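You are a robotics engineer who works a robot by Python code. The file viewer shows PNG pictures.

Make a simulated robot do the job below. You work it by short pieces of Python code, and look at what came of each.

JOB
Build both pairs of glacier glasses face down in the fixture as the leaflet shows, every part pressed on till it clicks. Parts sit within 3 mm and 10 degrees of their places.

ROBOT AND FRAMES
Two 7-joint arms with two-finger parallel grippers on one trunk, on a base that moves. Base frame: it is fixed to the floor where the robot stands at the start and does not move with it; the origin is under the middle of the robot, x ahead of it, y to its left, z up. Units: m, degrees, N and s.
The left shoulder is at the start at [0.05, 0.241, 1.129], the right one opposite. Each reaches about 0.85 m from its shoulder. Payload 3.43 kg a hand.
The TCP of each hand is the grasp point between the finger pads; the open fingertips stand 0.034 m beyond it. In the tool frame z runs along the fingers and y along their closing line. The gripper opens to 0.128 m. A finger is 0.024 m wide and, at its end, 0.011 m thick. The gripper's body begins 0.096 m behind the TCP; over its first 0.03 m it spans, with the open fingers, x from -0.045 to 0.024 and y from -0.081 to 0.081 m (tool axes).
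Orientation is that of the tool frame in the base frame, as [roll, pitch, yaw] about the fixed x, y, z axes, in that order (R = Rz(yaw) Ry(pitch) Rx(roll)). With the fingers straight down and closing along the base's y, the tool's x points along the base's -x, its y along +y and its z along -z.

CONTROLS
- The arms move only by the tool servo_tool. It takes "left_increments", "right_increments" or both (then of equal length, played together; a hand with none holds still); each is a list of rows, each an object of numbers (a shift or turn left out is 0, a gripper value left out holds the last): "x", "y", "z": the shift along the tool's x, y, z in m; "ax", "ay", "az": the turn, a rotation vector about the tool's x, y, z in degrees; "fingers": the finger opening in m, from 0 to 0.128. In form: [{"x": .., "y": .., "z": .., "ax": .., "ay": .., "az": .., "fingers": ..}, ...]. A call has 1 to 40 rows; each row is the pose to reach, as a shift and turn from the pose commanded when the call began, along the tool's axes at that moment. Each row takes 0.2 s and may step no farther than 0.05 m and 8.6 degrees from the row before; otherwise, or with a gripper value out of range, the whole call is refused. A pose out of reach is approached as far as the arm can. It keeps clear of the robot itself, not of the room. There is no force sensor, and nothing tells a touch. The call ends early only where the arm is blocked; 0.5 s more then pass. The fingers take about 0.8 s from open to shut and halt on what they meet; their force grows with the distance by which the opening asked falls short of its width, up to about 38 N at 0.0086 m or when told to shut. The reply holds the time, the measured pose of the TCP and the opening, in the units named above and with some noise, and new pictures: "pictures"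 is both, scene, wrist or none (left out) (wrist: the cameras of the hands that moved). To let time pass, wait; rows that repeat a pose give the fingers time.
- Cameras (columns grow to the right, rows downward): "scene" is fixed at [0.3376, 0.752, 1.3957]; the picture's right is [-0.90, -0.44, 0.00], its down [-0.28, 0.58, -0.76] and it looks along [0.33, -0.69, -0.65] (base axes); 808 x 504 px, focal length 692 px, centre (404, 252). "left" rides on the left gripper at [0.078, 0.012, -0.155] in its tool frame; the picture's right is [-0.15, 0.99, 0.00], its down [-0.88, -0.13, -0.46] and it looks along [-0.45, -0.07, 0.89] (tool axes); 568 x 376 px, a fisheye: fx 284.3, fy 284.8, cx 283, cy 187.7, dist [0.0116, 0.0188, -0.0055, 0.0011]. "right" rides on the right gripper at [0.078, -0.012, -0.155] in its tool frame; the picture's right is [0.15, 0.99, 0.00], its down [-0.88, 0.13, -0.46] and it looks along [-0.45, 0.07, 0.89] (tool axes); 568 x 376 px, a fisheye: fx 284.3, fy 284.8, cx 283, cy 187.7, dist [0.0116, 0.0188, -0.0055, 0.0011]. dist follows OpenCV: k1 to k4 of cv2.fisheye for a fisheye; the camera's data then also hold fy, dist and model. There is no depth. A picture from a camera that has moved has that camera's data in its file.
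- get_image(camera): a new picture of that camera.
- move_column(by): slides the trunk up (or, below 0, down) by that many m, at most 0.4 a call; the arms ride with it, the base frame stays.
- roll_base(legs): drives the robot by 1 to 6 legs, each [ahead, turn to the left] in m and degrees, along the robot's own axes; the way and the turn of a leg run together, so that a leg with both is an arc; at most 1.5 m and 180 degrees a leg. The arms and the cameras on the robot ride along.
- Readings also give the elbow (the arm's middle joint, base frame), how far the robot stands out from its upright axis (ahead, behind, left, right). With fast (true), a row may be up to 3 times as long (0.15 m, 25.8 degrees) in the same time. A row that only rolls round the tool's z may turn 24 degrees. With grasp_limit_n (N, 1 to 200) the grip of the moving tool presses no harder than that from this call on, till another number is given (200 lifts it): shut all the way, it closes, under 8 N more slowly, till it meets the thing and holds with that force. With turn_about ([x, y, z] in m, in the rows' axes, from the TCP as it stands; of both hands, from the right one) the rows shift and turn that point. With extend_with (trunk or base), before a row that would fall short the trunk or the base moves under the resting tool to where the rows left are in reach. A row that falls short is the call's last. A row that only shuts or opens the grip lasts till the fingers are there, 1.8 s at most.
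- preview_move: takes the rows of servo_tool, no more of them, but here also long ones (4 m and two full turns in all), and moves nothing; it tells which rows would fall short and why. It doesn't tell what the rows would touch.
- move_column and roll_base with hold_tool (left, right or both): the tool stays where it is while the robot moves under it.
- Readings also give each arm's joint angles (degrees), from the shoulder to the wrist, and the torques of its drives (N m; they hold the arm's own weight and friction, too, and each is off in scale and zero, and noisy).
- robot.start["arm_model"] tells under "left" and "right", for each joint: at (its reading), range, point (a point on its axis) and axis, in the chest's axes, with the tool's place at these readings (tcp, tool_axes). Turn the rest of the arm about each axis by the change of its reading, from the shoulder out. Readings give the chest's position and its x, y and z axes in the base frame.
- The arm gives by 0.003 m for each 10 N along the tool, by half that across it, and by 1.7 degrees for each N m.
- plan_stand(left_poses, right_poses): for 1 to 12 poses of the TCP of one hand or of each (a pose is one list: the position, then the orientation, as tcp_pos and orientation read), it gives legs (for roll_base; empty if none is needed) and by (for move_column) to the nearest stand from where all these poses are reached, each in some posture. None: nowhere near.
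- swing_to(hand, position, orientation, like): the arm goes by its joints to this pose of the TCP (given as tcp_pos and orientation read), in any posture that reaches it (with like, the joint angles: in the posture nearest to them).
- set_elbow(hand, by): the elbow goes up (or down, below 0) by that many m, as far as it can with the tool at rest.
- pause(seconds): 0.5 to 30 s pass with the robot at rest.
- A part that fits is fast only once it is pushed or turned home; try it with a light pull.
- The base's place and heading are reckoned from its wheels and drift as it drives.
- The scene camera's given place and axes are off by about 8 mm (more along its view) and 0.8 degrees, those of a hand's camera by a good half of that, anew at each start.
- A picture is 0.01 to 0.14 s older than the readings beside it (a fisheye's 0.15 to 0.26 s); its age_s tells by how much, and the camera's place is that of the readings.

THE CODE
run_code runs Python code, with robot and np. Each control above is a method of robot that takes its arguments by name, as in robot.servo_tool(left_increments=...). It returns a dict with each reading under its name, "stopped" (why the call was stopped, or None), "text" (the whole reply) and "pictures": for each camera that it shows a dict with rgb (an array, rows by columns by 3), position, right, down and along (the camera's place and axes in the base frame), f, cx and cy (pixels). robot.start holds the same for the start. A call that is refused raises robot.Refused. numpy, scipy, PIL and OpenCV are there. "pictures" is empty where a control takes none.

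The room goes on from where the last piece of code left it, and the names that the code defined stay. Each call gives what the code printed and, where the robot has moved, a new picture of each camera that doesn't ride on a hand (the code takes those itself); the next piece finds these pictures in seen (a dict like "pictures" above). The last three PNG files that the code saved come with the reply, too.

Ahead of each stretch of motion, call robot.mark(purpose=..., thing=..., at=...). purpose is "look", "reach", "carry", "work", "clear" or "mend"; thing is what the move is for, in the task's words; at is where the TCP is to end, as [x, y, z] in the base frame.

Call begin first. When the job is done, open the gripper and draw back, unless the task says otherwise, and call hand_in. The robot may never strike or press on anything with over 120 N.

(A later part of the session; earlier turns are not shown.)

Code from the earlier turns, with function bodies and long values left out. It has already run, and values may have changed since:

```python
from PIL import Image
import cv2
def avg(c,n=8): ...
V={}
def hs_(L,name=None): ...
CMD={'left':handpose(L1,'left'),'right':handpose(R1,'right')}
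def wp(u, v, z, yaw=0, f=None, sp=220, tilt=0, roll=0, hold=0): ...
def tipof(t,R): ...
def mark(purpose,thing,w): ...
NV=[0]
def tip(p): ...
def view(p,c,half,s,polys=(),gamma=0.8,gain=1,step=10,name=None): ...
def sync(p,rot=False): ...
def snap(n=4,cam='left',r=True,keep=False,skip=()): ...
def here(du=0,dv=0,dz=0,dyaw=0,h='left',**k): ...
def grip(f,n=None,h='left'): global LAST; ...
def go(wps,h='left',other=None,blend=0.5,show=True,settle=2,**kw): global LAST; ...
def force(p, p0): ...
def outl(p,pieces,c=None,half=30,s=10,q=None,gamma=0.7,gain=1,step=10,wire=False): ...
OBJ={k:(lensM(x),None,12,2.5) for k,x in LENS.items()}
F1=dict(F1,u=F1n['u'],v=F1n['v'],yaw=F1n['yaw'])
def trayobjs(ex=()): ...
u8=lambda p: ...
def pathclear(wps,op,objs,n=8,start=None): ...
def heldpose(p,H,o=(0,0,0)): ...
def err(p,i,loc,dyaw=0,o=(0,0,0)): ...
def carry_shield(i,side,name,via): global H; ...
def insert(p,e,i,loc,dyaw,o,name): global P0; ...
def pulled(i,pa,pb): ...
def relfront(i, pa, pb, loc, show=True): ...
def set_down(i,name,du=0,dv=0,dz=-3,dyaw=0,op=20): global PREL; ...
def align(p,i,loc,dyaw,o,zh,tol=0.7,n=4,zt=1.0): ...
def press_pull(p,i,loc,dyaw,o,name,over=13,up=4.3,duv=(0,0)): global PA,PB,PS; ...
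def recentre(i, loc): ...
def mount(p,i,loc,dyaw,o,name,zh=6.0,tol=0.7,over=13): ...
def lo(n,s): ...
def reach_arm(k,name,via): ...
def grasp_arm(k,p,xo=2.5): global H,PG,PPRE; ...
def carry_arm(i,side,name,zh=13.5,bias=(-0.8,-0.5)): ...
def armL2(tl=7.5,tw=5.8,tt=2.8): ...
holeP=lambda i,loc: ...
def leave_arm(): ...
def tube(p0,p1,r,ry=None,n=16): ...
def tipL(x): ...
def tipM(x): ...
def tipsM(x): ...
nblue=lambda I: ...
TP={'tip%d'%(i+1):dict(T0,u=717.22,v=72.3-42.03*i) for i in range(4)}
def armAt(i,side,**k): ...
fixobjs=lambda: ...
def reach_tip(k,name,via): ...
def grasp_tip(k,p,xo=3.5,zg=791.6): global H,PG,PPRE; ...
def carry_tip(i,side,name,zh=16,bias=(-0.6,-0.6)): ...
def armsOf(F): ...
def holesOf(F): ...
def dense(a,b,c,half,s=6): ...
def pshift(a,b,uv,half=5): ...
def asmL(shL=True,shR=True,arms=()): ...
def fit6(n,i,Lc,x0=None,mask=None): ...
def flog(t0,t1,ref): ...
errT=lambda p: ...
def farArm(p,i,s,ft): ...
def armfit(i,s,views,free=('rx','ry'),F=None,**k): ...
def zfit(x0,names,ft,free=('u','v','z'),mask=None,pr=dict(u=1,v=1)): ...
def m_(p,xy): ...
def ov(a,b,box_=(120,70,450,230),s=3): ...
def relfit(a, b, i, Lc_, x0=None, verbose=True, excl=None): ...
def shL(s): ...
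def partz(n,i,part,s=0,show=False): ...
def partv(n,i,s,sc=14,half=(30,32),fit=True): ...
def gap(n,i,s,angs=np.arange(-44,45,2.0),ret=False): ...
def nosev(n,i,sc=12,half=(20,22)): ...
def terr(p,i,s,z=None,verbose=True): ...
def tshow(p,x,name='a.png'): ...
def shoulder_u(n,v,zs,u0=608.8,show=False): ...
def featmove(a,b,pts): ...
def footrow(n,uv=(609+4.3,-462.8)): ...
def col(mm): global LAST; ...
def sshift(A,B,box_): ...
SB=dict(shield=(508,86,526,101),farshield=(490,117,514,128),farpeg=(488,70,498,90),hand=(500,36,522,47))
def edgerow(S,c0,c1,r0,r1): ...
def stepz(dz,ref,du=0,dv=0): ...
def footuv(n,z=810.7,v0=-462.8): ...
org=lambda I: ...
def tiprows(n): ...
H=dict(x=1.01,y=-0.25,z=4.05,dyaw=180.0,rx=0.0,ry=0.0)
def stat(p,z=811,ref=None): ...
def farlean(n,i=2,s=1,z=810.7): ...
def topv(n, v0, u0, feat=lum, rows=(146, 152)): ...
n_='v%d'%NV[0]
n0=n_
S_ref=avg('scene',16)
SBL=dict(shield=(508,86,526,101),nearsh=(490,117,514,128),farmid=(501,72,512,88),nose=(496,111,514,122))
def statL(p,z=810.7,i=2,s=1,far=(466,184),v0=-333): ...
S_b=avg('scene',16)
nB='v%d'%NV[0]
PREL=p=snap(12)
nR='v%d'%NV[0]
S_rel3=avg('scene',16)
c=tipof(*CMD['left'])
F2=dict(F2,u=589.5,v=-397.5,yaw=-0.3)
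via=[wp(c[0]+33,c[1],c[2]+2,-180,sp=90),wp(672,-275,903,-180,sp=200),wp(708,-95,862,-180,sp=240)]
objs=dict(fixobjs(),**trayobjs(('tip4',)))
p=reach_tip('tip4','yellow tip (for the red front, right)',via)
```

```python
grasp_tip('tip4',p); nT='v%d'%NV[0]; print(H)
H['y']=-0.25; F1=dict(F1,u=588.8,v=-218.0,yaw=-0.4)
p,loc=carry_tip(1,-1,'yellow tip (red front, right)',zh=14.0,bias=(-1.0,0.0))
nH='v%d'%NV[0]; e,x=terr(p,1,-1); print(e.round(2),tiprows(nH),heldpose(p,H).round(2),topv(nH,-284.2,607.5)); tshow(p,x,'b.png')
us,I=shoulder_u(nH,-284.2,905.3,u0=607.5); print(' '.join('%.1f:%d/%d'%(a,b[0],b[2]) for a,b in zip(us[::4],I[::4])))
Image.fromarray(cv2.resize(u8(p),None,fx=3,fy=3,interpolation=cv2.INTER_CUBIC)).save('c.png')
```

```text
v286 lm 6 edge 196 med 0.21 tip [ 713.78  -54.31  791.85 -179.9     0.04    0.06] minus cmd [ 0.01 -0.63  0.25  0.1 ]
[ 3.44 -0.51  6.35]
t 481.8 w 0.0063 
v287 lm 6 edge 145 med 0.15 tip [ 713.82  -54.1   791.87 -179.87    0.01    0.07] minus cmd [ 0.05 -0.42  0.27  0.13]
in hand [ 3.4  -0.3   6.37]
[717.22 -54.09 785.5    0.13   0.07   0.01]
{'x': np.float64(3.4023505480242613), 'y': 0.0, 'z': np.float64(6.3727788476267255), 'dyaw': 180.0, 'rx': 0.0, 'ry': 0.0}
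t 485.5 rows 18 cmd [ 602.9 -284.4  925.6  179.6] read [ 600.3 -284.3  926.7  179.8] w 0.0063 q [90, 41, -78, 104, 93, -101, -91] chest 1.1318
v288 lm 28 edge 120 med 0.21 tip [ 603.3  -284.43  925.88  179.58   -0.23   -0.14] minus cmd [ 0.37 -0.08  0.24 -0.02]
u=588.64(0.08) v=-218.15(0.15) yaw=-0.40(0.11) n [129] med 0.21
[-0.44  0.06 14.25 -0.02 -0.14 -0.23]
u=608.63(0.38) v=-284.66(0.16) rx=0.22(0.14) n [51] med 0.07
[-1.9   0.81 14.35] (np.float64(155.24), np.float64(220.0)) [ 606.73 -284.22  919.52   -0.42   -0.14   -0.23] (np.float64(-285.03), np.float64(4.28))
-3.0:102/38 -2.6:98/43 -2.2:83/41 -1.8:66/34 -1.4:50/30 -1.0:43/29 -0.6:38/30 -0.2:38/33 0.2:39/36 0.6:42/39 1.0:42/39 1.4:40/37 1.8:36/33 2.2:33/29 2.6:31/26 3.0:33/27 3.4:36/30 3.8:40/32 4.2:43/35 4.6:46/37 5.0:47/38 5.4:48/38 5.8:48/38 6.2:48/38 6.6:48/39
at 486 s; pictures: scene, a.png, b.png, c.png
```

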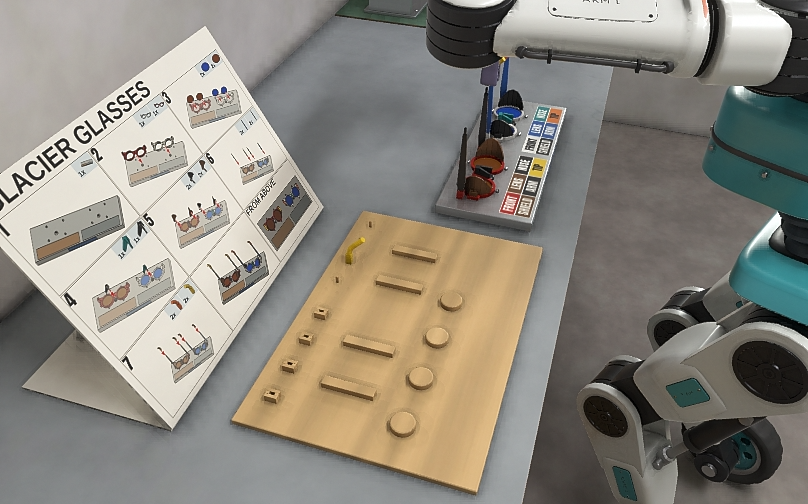

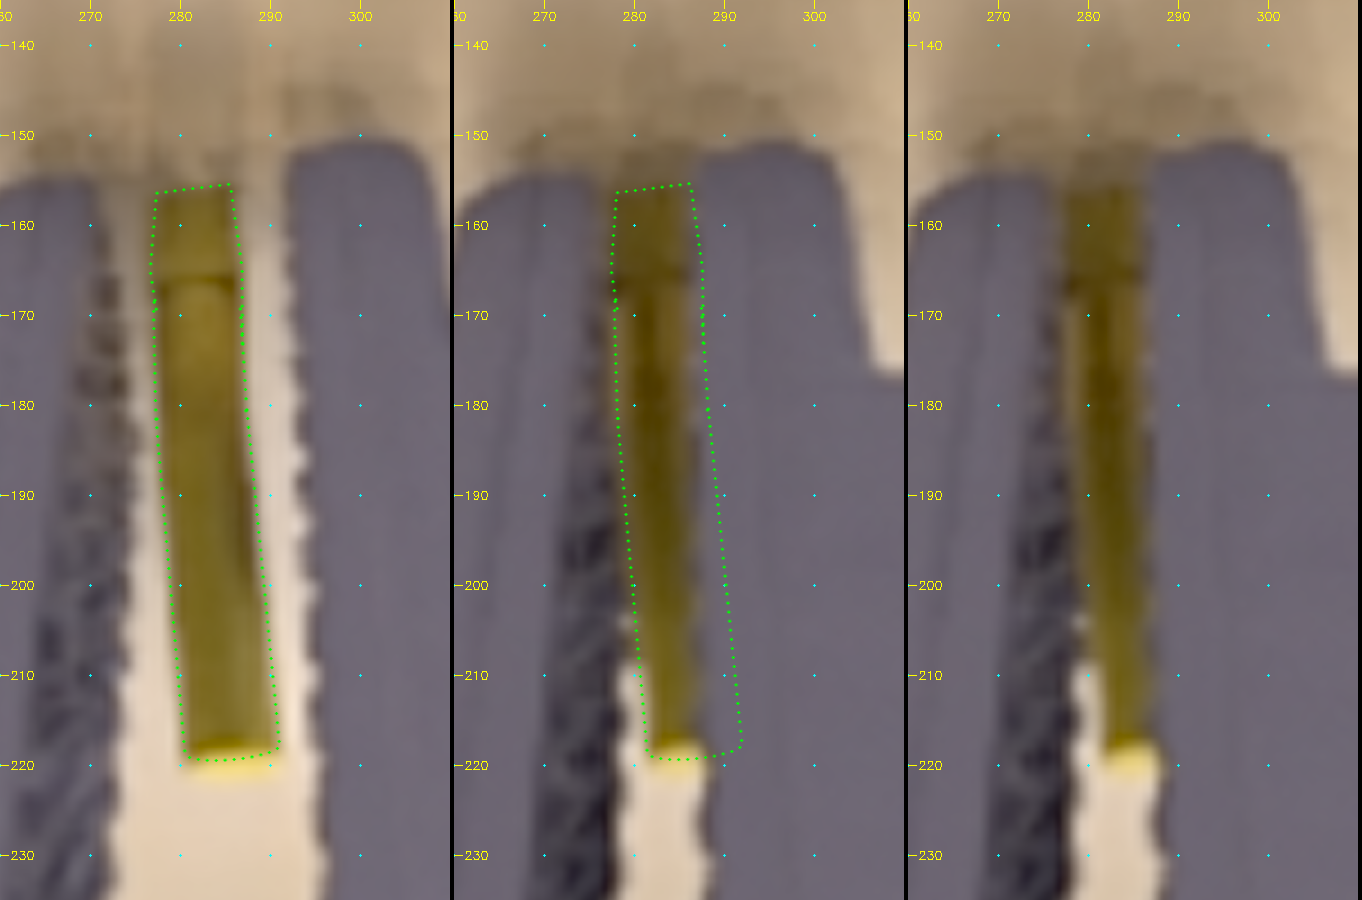

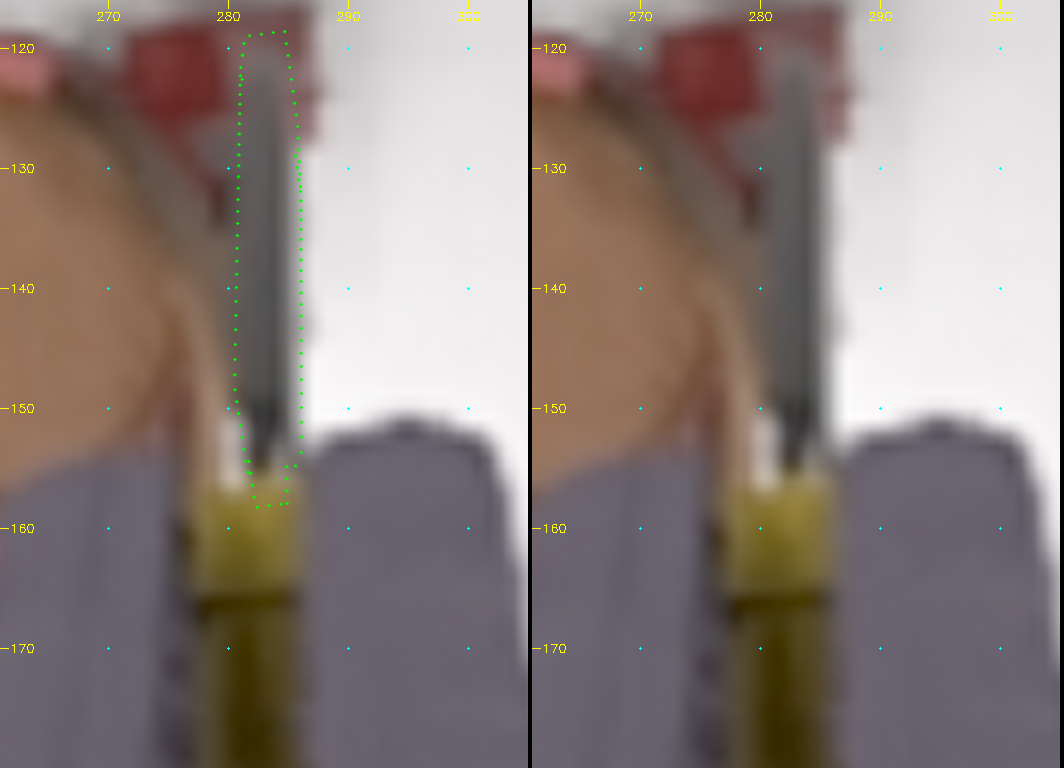

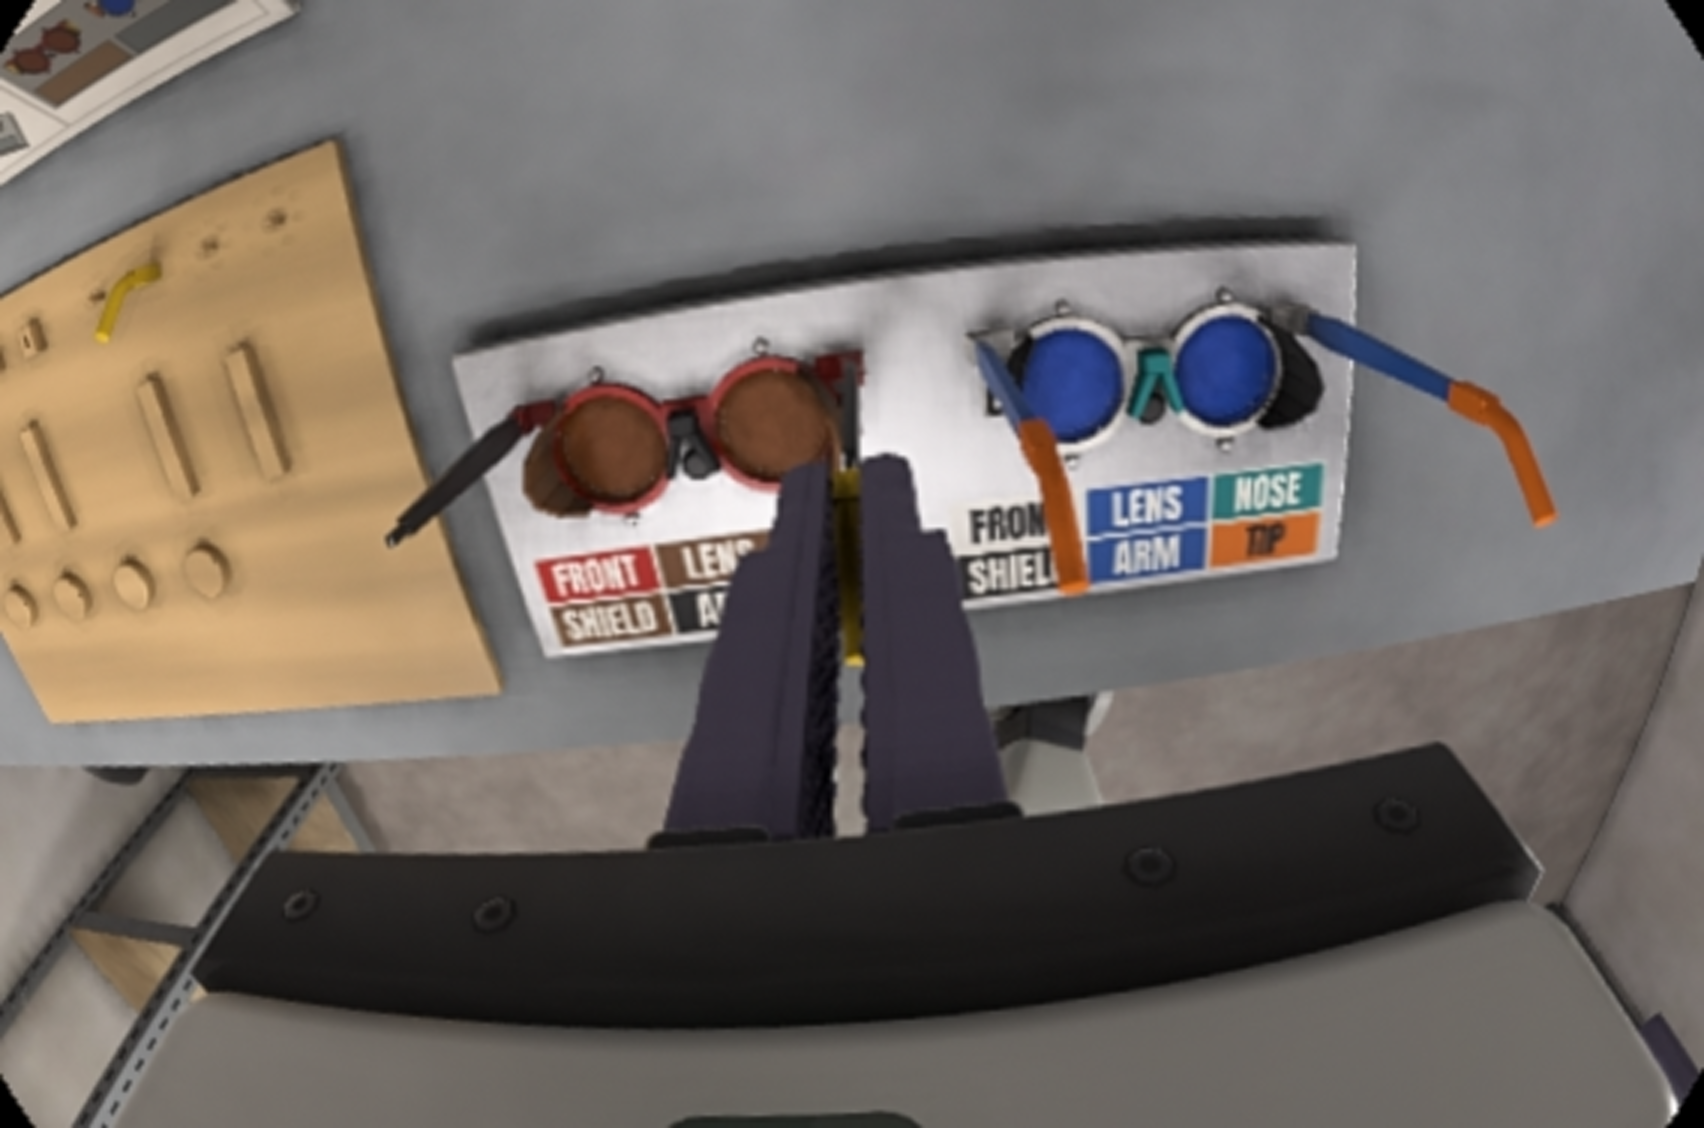

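```python
H['x']=3.7; PT_=np.array([607.6,-284.95,905.0])
def peek(u0,v0,zs=905.3,show=True):
    global p,n_
    p=snap(6); n_='v%d'%NV[0]; us,I=shoulder_u(n_,v0,zs,u0=u0)
    print('   d',(heldpose(p,H)[:3]-PT_).round(2),'topv',topv(n_,v0,u0)); print('   ',' '.join('%.1f:%d'%(a,b[0]) for a,b in zip(us[28:80:4],I[28:80:4])))
    hs_([view(V[n],(283,148),(22,32),12,gamma=0.6) for n in('v226',n_)],'a.png')
go([here(du=0.3,dv=-0.45,dz=-3.2,sp=10)],blend=0.15,settle=2,show=False)
peek(607.5,-284.9)
```

```text
v289 lm 28 edge 119 med 0.24 tip [ 603.26 -283.94  923.25  179.56   -0.33   -0.16] minus cmd [ 0.02  0.87  0.8  -0.04]
   d [-0.61  1.22 11.9 ] topv (np.float64(-285.09), np.float64(3.88))
    -0.2:37 0.2:27 0.6:24 1.0:19 1.4:16 1.8:17 2.2:22 2.6:29 3.0:33 3.4:37 3.8:39 4.2:40 4.6:41
at 487 s; pictures: scene, a.png
```

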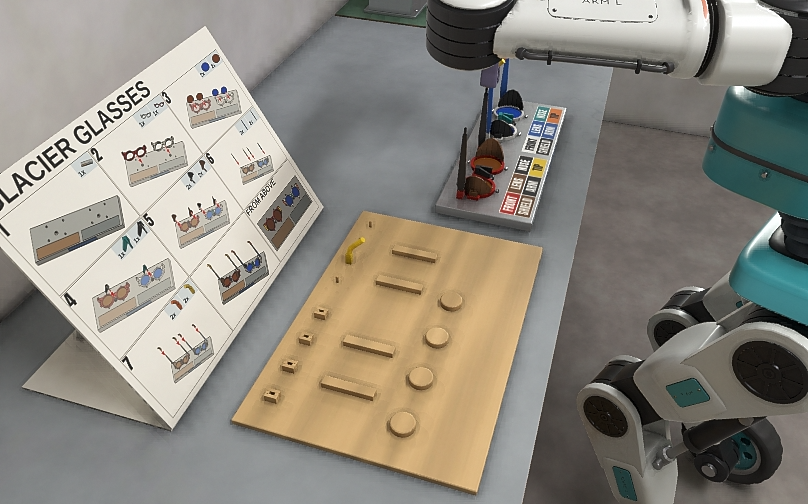

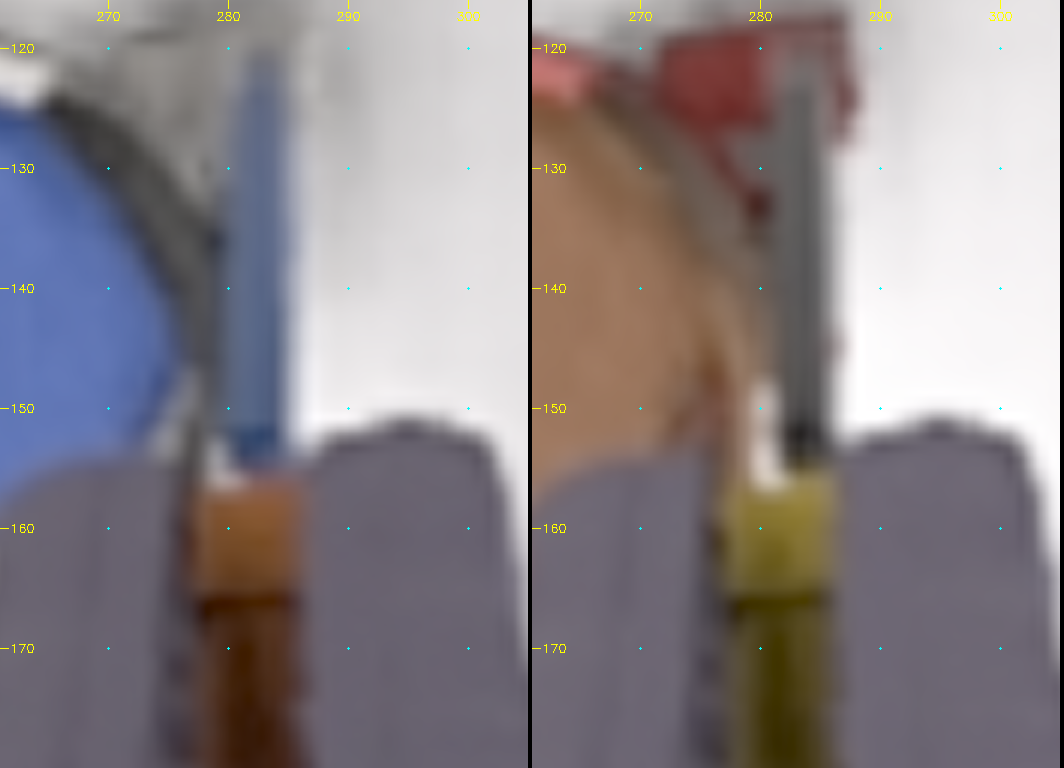

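```python
import inspect
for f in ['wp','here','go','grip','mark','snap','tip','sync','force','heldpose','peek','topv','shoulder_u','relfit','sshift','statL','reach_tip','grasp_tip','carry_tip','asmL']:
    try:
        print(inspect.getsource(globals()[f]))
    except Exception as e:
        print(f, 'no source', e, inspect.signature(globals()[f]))
```

```text
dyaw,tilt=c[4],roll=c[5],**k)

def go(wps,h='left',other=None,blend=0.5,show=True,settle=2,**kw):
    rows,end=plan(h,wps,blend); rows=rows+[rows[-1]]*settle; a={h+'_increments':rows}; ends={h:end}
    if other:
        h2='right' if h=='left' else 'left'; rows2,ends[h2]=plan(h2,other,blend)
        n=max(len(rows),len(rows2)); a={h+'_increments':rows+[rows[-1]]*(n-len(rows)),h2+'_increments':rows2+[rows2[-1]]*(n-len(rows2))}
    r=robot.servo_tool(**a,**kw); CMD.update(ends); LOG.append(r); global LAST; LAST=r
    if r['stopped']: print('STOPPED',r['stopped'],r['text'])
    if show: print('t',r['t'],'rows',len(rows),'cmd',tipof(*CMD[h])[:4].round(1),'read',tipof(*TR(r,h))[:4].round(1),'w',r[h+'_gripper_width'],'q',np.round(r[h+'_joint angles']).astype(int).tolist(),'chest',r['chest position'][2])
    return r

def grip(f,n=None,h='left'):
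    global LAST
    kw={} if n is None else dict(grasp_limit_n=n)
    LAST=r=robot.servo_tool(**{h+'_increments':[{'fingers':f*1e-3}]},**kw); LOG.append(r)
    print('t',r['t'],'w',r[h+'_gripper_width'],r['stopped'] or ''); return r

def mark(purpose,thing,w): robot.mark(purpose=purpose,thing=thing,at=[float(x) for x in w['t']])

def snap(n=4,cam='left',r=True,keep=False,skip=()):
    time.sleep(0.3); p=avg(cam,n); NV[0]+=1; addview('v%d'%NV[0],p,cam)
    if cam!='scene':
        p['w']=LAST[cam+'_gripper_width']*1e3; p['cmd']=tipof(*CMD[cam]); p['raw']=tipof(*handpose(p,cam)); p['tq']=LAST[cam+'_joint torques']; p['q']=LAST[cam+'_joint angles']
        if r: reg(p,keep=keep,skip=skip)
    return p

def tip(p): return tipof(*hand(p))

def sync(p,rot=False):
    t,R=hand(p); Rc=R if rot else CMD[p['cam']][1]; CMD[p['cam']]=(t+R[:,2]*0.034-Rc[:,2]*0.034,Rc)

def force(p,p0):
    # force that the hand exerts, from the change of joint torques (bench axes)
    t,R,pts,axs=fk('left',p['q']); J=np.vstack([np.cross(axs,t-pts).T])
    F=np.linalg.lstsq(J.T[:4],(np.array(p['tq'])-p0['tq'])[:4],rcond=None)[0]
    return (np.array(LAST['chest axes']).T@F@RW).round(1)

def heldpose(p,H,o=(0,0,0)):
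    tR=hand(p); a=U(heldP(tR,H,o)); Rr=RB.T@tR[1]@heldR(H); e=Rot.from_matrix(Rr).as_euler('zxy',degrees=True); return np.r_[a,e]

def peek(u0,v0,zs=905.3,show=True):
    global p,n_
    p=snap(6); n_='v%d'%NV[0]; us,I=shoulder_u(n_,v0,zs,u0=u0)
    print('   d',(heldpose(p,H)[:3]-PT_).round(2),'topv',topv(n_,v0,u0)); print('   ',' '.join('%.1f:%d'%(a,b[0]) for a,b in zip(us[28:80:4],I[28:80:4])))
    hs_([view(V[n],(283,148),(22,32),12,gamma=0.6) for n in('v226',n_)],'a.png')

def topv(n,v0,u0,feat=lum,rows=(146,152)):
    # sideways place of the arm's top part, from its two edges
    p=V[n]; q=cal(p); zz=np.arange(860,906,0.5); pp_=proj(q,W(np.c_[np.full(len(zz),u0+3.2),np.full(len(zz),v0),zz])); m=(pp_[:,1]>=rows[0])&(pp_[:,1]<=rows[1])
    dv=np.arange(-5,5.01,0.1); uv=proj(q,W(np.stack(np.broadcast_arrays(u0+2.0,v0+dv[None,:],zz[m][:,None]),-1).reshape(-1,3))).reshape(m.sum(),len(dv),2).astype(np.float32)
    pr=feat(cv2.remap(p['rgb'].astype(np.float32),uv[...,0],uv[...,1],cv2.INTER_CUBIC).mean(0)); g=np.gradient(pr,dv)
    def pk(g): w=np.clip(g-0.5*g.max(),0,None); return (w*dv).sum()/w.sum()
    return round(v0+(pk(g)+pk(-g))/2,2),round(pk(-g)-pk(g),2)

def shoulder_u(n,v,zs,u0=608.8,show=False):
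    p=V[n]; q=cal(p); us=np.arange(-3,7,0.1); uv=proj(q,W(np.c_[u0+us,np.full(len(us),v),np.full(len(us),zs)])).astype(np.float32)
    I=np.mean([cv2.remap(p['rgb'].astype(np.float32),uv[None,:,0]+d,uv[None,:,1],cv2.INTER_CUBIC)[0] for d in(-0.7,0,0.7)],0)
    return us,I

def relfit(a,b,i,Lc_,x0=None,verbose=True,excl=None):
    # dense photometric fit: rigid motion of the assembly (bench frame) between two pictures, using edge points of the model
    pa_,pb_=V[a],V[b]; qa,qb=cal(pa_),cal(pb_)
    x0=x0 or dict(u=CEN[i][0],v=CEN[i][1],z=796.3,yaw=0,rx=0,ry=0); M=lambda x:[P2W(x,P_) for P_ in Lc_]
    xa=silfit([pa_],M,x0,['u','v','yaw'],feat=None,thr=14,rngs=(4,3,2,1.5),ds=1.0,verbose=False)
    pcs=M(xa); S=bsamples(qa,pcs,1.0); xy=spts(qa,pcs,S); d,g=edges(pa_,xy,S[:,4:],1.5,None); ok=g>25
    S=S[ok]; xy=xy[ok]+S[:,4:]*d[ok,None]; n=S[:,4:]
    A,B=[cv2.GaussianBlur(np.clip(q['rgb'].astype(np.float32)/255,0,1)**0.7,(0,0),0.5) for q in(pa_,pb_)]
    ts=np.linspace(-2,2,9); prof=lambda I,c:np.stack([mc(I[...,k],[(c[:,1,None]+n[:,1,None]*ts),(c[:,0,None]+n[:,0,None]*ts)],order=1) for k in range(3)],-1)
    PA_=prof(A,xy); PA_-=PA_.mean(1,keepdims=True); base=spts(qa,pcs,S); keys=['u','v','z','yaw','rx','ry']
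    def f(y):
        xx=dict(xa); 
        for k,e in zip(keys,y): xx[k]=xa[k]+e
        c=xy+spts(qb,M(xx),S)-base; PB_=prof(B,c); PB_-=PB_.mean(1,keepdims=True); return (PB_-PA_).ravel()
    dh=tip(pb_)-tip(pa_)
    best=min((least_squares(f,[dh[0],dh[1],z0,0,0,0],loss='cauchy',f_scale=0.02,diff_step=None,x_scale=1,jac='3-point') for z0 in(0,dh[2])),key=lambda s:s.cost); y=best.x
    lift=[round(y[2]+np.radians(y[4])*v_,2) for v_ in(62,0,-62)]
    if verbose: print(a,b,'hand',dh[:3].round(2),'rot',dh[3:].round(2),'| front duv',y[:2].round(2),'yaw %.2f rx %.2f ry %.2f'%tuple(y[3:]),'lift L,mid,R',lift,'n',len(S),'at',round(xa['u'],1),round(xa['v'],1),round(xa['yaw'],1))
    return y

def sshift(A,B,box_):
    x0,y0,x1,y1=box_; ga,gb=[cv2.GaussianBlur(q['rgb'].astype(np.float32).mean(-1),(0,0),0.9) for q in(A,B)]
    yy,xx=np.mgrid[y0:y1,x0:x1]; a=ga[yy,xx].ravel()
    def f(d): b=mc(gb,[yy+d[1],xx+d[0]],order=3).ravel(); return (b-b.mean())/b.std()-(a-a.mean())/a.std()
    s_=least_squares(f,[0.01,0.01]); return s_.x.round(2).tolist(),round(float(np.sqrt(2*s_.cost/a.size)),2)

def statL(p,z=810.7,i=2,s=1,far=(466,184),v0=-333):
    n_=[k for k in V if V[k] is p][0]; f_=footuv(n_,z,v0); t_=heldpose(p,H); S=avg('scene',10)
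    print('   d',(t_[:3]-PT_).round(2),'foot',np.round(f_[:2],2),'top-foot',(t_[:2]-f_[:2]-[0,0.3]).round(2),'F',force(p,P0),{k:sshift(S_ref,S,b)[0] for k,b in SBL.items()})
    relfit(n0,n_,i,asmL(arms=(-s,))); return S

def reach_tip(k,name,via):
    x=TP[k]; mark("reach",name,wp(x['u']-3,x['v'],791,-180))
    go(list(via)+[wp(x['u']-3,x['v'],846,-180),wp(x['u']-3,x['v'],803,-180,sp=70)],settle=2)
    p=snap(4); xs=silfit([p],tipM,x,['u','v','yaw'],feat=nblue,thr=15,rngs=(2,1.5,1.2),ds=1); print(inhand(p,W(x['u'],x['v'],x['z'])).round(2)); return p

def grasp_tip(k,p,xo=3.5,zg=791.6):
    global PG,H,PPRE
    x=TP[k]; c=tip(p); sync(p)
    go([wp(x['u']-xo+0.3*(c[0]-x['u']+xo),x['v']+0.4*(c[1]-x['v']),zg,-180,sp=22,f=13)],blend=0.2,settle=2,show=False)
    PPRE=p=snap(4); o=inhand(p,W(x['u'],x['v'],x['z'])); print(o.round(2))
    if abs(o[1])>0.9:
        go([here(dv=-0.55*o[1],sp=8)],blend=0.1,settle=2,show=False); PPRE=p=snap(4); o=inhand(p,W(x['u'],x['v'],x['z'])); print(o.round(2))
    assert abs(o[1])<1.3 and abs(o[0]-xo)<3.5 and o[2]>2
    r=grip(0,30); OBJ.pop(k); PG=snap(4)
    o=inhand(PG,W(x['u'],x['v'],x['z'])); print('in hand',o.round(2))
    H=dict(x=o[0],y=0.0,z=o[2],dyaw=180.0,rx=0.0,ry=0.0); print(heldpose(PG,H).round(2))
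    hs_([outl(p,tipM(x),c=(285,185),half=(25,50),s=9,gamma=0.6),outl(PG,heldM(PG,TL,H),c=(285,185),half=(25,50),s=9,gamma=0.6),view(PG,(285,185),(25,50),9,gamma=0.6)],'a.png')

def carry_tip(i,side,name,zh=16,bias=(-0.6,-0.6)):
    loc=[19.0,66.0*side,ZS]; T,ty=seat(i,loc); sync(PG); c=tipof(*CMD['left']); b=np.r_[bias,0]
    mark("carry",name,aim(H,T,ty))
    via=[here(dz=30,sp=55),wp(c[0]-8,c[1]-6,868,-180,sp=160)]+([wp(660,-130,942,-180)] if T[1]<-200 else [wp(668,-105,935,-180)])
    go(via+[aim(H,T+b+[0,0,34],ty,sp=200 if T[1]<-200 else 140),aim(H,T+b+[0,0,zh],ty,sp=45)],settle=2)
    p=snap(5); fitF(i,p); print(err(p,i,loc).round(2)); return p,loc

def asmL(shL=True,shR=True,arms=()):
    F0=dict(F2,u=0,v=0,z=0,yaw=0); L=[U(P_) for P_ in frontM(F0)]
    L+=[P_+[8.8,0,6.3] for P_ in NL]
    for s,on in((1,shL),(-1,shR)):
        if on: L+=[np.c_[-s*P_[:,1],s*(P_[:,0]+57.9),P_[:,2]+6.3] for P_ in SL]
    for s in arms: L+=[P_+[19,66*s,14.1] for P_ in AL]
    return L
at 487 s; pictures: none, as the robot has not moved
```

```python
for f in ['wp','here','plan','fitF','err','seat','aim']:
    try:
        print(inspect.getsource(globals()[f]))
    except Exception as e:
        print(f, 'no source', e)
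print(H,PT_,tipof(*CMD['left']).round(2),tip(p).round(2)); print(SB,SBL); print(TP); print(list(OBJ))
S_=avg('scene',10); Image.fromarray(u8(S_['rgb'])).crop((400,60,620,260)).resize((1100,1000),Image.LANCZOS).save('s.png')
```

```text
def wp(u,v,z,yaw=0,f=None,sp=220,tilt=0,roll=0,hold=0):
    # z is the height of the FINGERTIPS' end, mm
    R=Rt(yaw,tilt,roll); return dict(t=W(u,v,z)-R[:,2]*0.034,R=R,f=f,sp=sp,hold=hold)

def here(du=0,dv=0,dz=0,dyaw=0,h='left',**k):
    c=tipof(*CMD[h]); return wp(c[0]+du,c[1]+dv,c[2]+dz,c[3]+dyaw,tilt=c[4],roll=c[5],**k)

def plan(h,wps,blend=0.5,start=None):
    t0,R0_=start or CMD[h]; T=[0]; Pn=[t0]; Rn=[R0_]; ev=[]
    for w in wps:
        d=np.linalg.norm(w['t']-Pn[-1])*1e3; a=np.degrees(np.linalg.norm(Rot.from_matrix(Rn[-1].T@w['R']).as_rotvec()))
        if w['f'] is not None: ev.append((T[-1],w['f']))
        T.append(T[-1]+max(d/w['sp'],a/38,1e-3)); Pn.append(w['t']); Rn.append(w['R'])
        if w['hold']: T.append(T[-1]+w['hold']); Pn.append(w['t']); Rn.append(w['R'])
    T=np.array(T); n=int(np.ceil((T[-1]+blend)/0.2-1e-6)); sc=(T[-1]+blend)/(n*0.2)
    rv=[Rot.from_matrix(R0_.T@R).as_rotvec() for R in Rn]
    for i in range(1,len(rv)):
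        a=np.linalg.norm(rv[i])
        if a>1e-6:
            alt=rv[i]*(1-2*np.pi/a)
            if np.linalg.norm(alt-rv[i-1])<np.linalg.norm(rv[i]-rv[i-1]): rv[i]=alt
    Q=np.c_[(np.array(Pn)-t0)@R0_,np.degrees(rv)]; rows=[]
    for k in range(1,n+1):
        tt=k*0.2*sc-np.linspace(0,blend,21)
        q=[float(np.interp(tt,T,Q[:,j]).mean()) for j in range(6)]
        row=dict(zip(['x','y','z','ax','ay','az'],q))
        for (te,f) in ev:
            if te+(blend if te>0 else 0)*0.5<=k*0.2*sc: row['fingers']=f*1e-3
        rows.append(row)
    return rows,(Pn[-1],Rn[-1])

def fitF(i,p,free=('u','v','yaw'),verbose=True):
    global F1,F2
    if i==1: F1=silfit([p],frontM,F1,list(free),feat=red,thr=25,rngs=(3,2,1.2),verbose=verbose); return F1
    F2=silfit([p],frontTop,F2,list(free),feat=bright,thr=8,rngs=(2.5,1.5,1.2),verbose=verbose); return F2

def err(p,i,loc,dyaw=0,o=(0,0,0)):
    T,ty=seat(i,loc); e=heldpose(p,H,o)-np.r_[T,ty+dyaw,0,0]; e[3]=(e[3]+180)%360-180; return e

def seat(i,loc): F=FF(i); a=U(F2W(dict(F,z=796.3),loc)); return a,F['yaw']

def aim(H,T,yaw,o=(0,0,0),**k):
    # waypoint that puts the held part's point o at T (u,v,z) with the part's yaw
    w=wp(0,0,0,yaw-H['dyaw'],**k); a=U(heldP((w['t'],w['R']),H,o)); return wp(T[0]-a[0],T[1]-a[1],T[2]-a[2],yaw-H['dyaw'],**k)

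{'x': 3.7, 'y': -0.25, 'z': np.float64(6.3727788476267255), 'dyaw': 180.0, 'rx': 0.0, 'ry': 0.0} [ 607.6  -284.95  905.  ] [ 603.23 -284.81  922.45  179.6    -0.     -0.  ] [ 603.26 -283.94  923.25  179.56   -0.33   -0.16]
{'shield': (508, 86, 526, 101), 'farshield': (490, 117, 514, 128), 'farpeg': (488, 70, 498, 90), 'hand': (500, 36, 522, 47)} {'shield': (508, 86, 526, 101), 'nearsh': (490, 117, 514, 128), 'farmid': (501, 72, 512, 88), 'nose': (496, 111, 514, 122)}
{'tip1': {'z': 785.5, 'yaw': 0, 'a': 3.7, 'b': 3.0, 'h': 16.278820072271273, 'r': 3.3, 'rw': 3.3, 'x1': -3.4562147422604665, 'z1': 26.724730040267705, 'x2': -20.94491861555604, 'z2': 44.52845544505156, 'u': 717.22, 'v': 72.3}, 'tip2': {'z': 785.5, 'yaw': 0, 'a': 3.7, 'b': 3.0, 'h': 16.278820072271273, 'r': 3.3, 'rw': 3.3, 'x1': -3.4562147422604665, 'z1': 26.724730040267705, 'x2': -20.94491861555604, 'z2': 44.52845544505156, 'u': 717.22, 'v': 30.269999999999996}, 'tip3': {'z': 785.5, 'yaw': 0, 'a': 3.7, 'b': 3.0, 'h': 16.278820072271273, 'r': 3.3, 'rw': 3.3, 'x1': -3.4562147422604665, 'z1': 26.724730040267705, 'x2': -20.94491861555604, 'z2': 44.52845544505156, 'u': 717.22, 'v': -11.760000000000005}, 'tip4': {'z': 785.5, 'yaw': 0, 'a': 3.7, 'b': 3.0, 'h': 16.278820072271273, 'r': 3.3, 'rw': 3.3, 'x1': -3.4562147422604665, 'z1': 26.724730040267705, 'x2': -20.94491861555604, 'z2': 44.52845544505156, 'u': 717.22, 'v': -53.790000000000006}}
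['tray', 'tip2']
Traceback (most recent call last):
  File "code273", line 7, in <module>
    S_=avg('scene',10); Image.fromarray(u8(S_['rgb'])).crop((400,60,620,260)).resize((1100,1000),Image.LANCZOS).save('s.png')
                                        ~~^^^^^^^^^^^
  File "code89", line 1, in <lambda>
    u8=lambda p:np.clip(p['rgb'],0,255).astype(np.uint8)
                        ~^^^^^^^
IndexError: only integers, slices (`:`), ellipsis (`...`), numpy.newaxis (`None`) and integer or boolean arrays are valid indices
at 487 s; pictures: none, as the robot has not moved
```

```python
mark("carry","yellow tip",here(du=0.15,dv=-0.95))
go([here(du=0.15,dv=-0.95,sp=8)],blend=0.1,settle=2)
peek(607.5,-284.9); print(tip(p).round(2))
S_=avg('scene',10); Image.fromarray(u8(S_)).crop((400,60,620,260)).resize((1100,1000),Image.LANCZOS).save('s.png')
```

```text
t 487.5 rows 4 cmd [ 603.4 -285.8  922.4  179.6] read [ 601.7 -283.9  925.2  179.8] w 0.0063 q [90, 41, -78, 104, 93, -101, -91] chest 1.1318
v290 lm 27 edge 119 med 0.24 tip [ 603.6  -284.82  924.33  179.57   -0.29   -0.19] minus cmd [ 0.21  0.93  1.88 -0.03]
   d [-0.27  0.33 12.97] topv (np.float64(-284.82), np.float64(4.5))
    -0.2:37 0.2:27 0.6:22 1.0:18 1.4:15 1.8:16 2.2:21 2.6:28 3.0:33 3.4:37 3.8:39 4.2:40 4.6:41
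[ 603.6  -284.82  924.33  179.57   -0.29   -0.19]
at 488 s; pictures: scene, a.png, s.png
```

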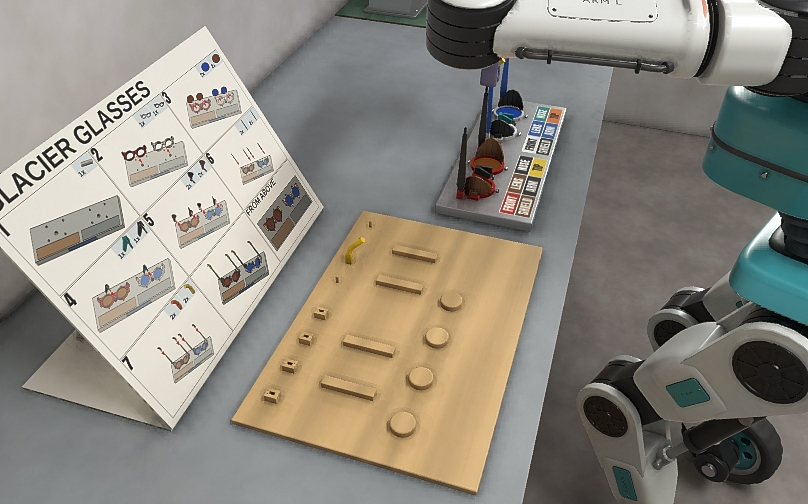

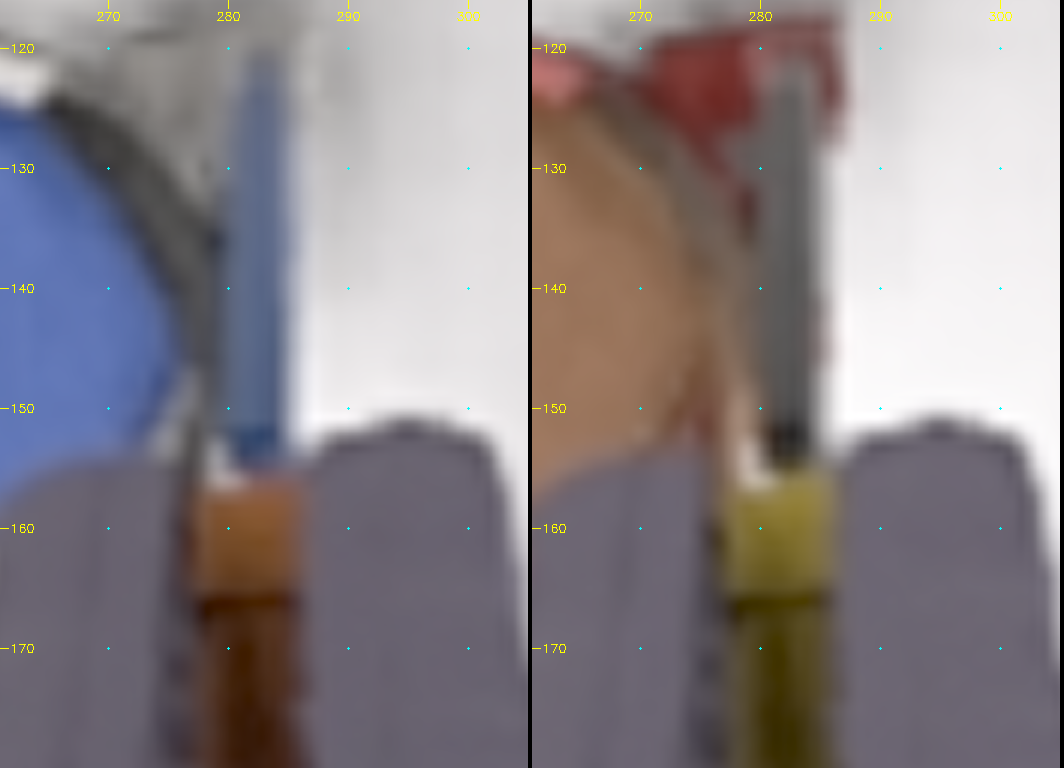

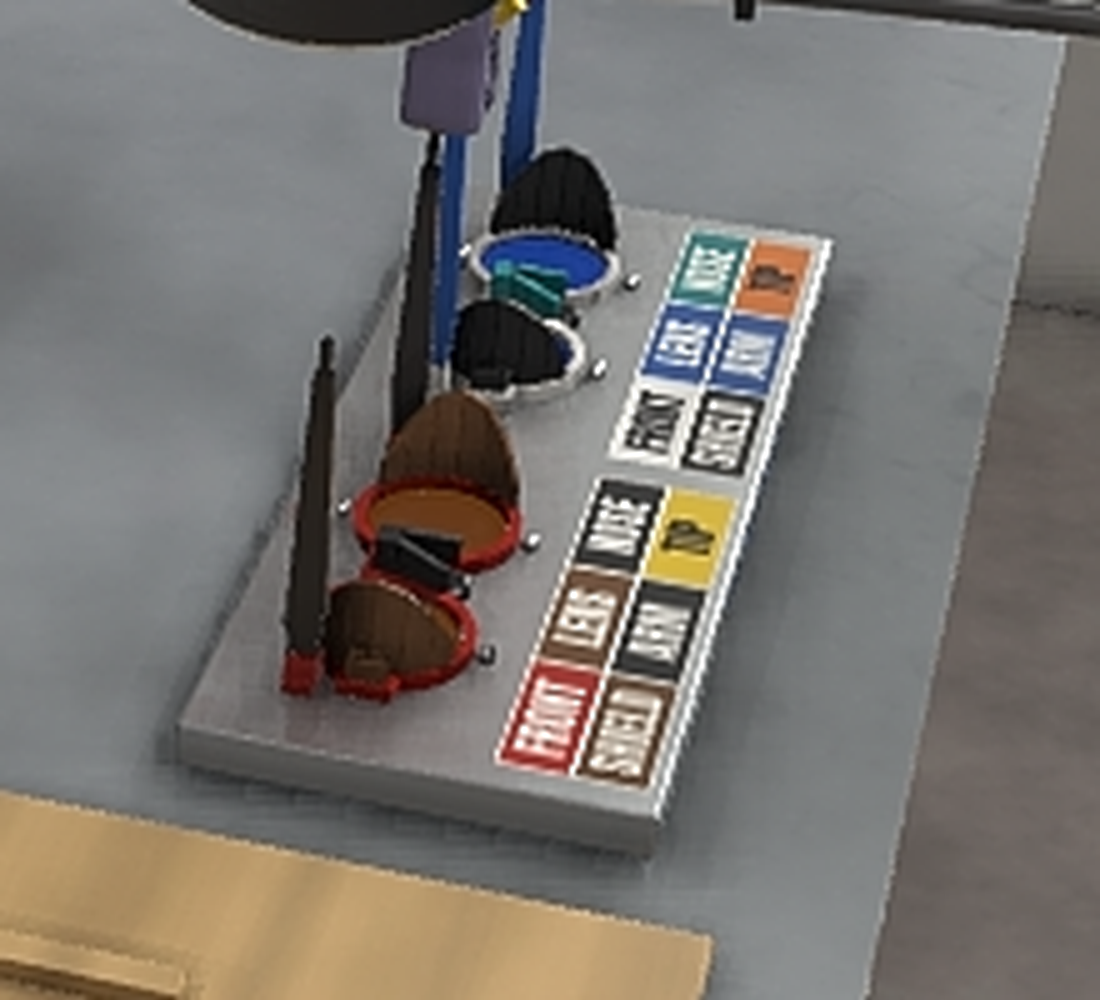

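```python
SBR={'farsh':(482,135,506,153),'nose':(473,163,496,180),'nearsh':(464,175,496,200),'neartop':(460,124,471,140)}
P0=p; n0=n_; S_ref=S_
def statR(s=-1,n=5):
    global p,n_,S_
    p=snap(n); n_='v%d'%NV[0]; t_=heldpose(p,H); S_=avg('scene',10)
    print('   d',(t_[:3]-PT_).round(2),'F',force(p,P0),{k:sshift(S_ref,S_,b)[0] for k,b in SBR.items()})
    relfit(n0,n_,1,asmL(arms=(-s,)))
    hs_([view(V[n],(283,148),(22,32),12,gamma=0.6) for n in(n0,n_)],'a.png')
w=here(du=-0.3,dv=-0.1,dz=-6.5,sp=12); mark("work","yellow tip",here(dz=-13))
go([w],blend=0.2,settle=2); statR()
```

```text
t 488.8 rows 6 cmd [ 603.1 -285.9  915.9  179.6] read [ 601.3 -283.8  918.9  179.8] w 0.0063 q [89, 41, -79, 105, 92, -100, -91] chest 1.1349
v291 lm 28 edge 119 med 0.22 tip [ 602.71 -285.63  918.8   179.58   -0.43   -0.22] minus cmd [-0.37  0.23  2.85 -0.02]
   d [-1.14 -0.48  7.45] F [ 0.5 -2.5 -4.2] {'farsh': [0.08, -0.11], 'nose': [0.12, -0.25], 'nearsh': [0.03, -0.34], 'neartop': [0.08, -0.76]}
v290 v291 hand [-0.89 -0.8  -5.53] rot [ 0.01 -0.14 -0.03] | front duv [ 0.12 -0.35] yaw -0.17 rx 0.55 ry -0.09 lift L,mid,R [np.float64(1.31), np.float64(0.71), np.float64(0.12)] n 440 at 588.8 -218.5 -0.4
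at 489 s; pictures: scene, a.png
```

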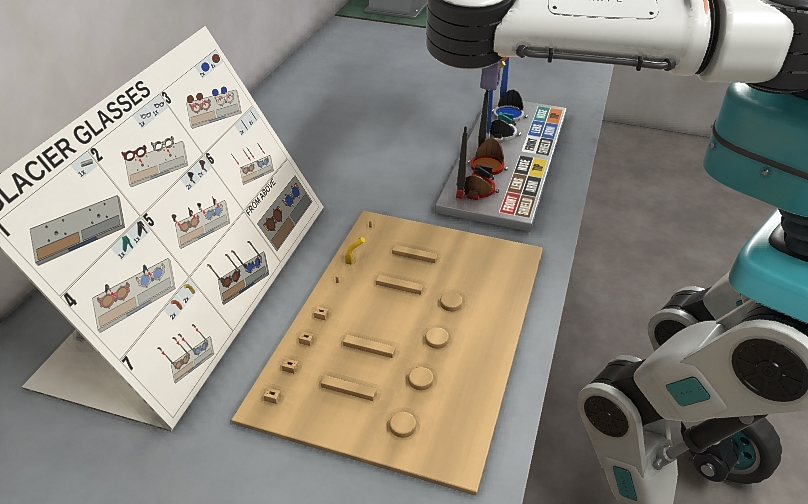

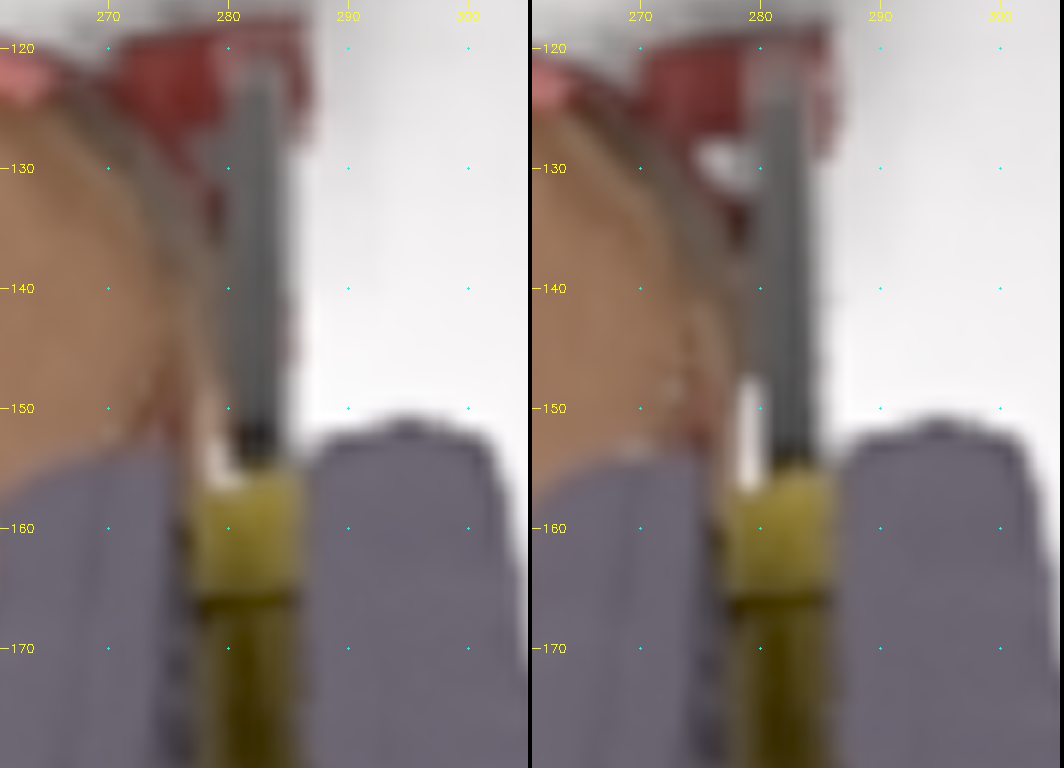

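```python
go([here(du=1.0,dv=-0.8,dz=-5.5,sp=10)],blend=0.2,settle=2); statR()
```

```text
t 490.1 rows 6 cmd [ 604.1 -286.7  910.4  179.6] read [ 601.  -284.7  916.8  179.7] w 0.0063 q [89, 41, -79, 105, 91, -100, -91] chest 1.1349
v292 lm 27 edge 117 med 0.22 tip [ 603.66 -286.72  915.82  179.57   -0.5    -0.29] minus cmd [-0.43 -0.06  5.37 -0.03]
   d [-0.19 -1.58  4.47] F [-0.6  0.1 -7.8] {'farsh': [0.09, -0.13], 'nose': [0.2, -0.54], 'nearsh': [0.09, -0.69], 'neartop': [-0.18, -1.54]}
v290 v292 hand [ 0.06 -1.9  -8.51] rot [-0.   -0.21 -0.1 ] | front duv [ 0.34 -0.57] yaw -0.22 rx 1.12 ry 0.29 lift L,mid,R [np.float64(2.82), np.float64(1.61), np.float64(0.41)] n 440 at 588.8 -218.5 -0.4
at 490 s; pictures: scene, a.png
```

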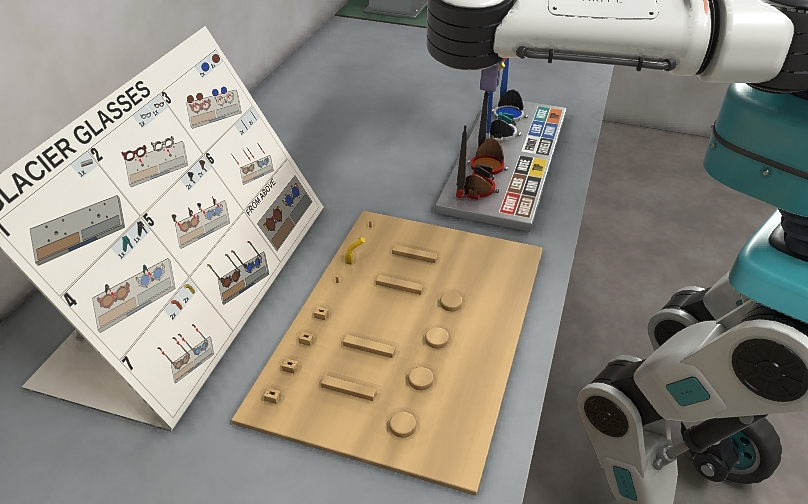

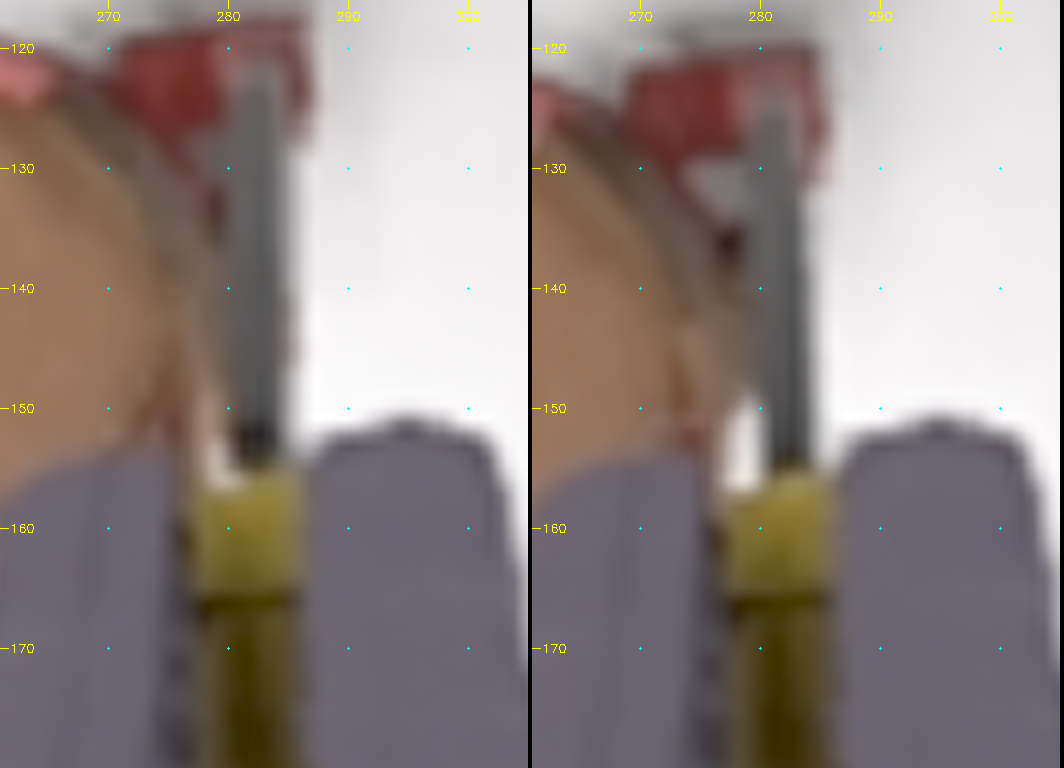

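```python
go([here(du=0.4,dv=-0.2,dz=-4.8,sp=9)],blend=0.2,settle=2); statR()
```

```text
t 491.4 rows 6 cmd [ 604.5 -286.9  905.6  179.6] read [ 602.4 -285.4  912.1  179.7] w 0.0063 q [89, 41, -80, 104, 91, -99, -91] chest 1.1349
v293 lm 27 edge 120 med 0.24 tip [ 604.16 -286.89  911.26  179.56   -0.53   -0.27] minus cmd [-0.33 -0.04  5.61 -0.04]
   d [ 0.32 -1.75 -0.08] F [-1.4  2.6 -7.3] {'farsh': [0.07, -0.14], 'nose': [0.23, -0.56], 'nearsh': [-0.02, -0.74], 'neartop': [-0.52, -1.45]}
v290 v293 hand [  0.56  -2.07 -13.07] rot [-0.01 -0.24 -0.09] | front duv [ 0.31 -0.51] yaw -0.28 rx 1.09 ry 0.42 lift L,mid,R [np.float64(2.74), np.float64(1.56), np.float64(0.37)] n 440 at 588.8 -218.5 -0.4
at 491 s; pictures: scene, a.png
```

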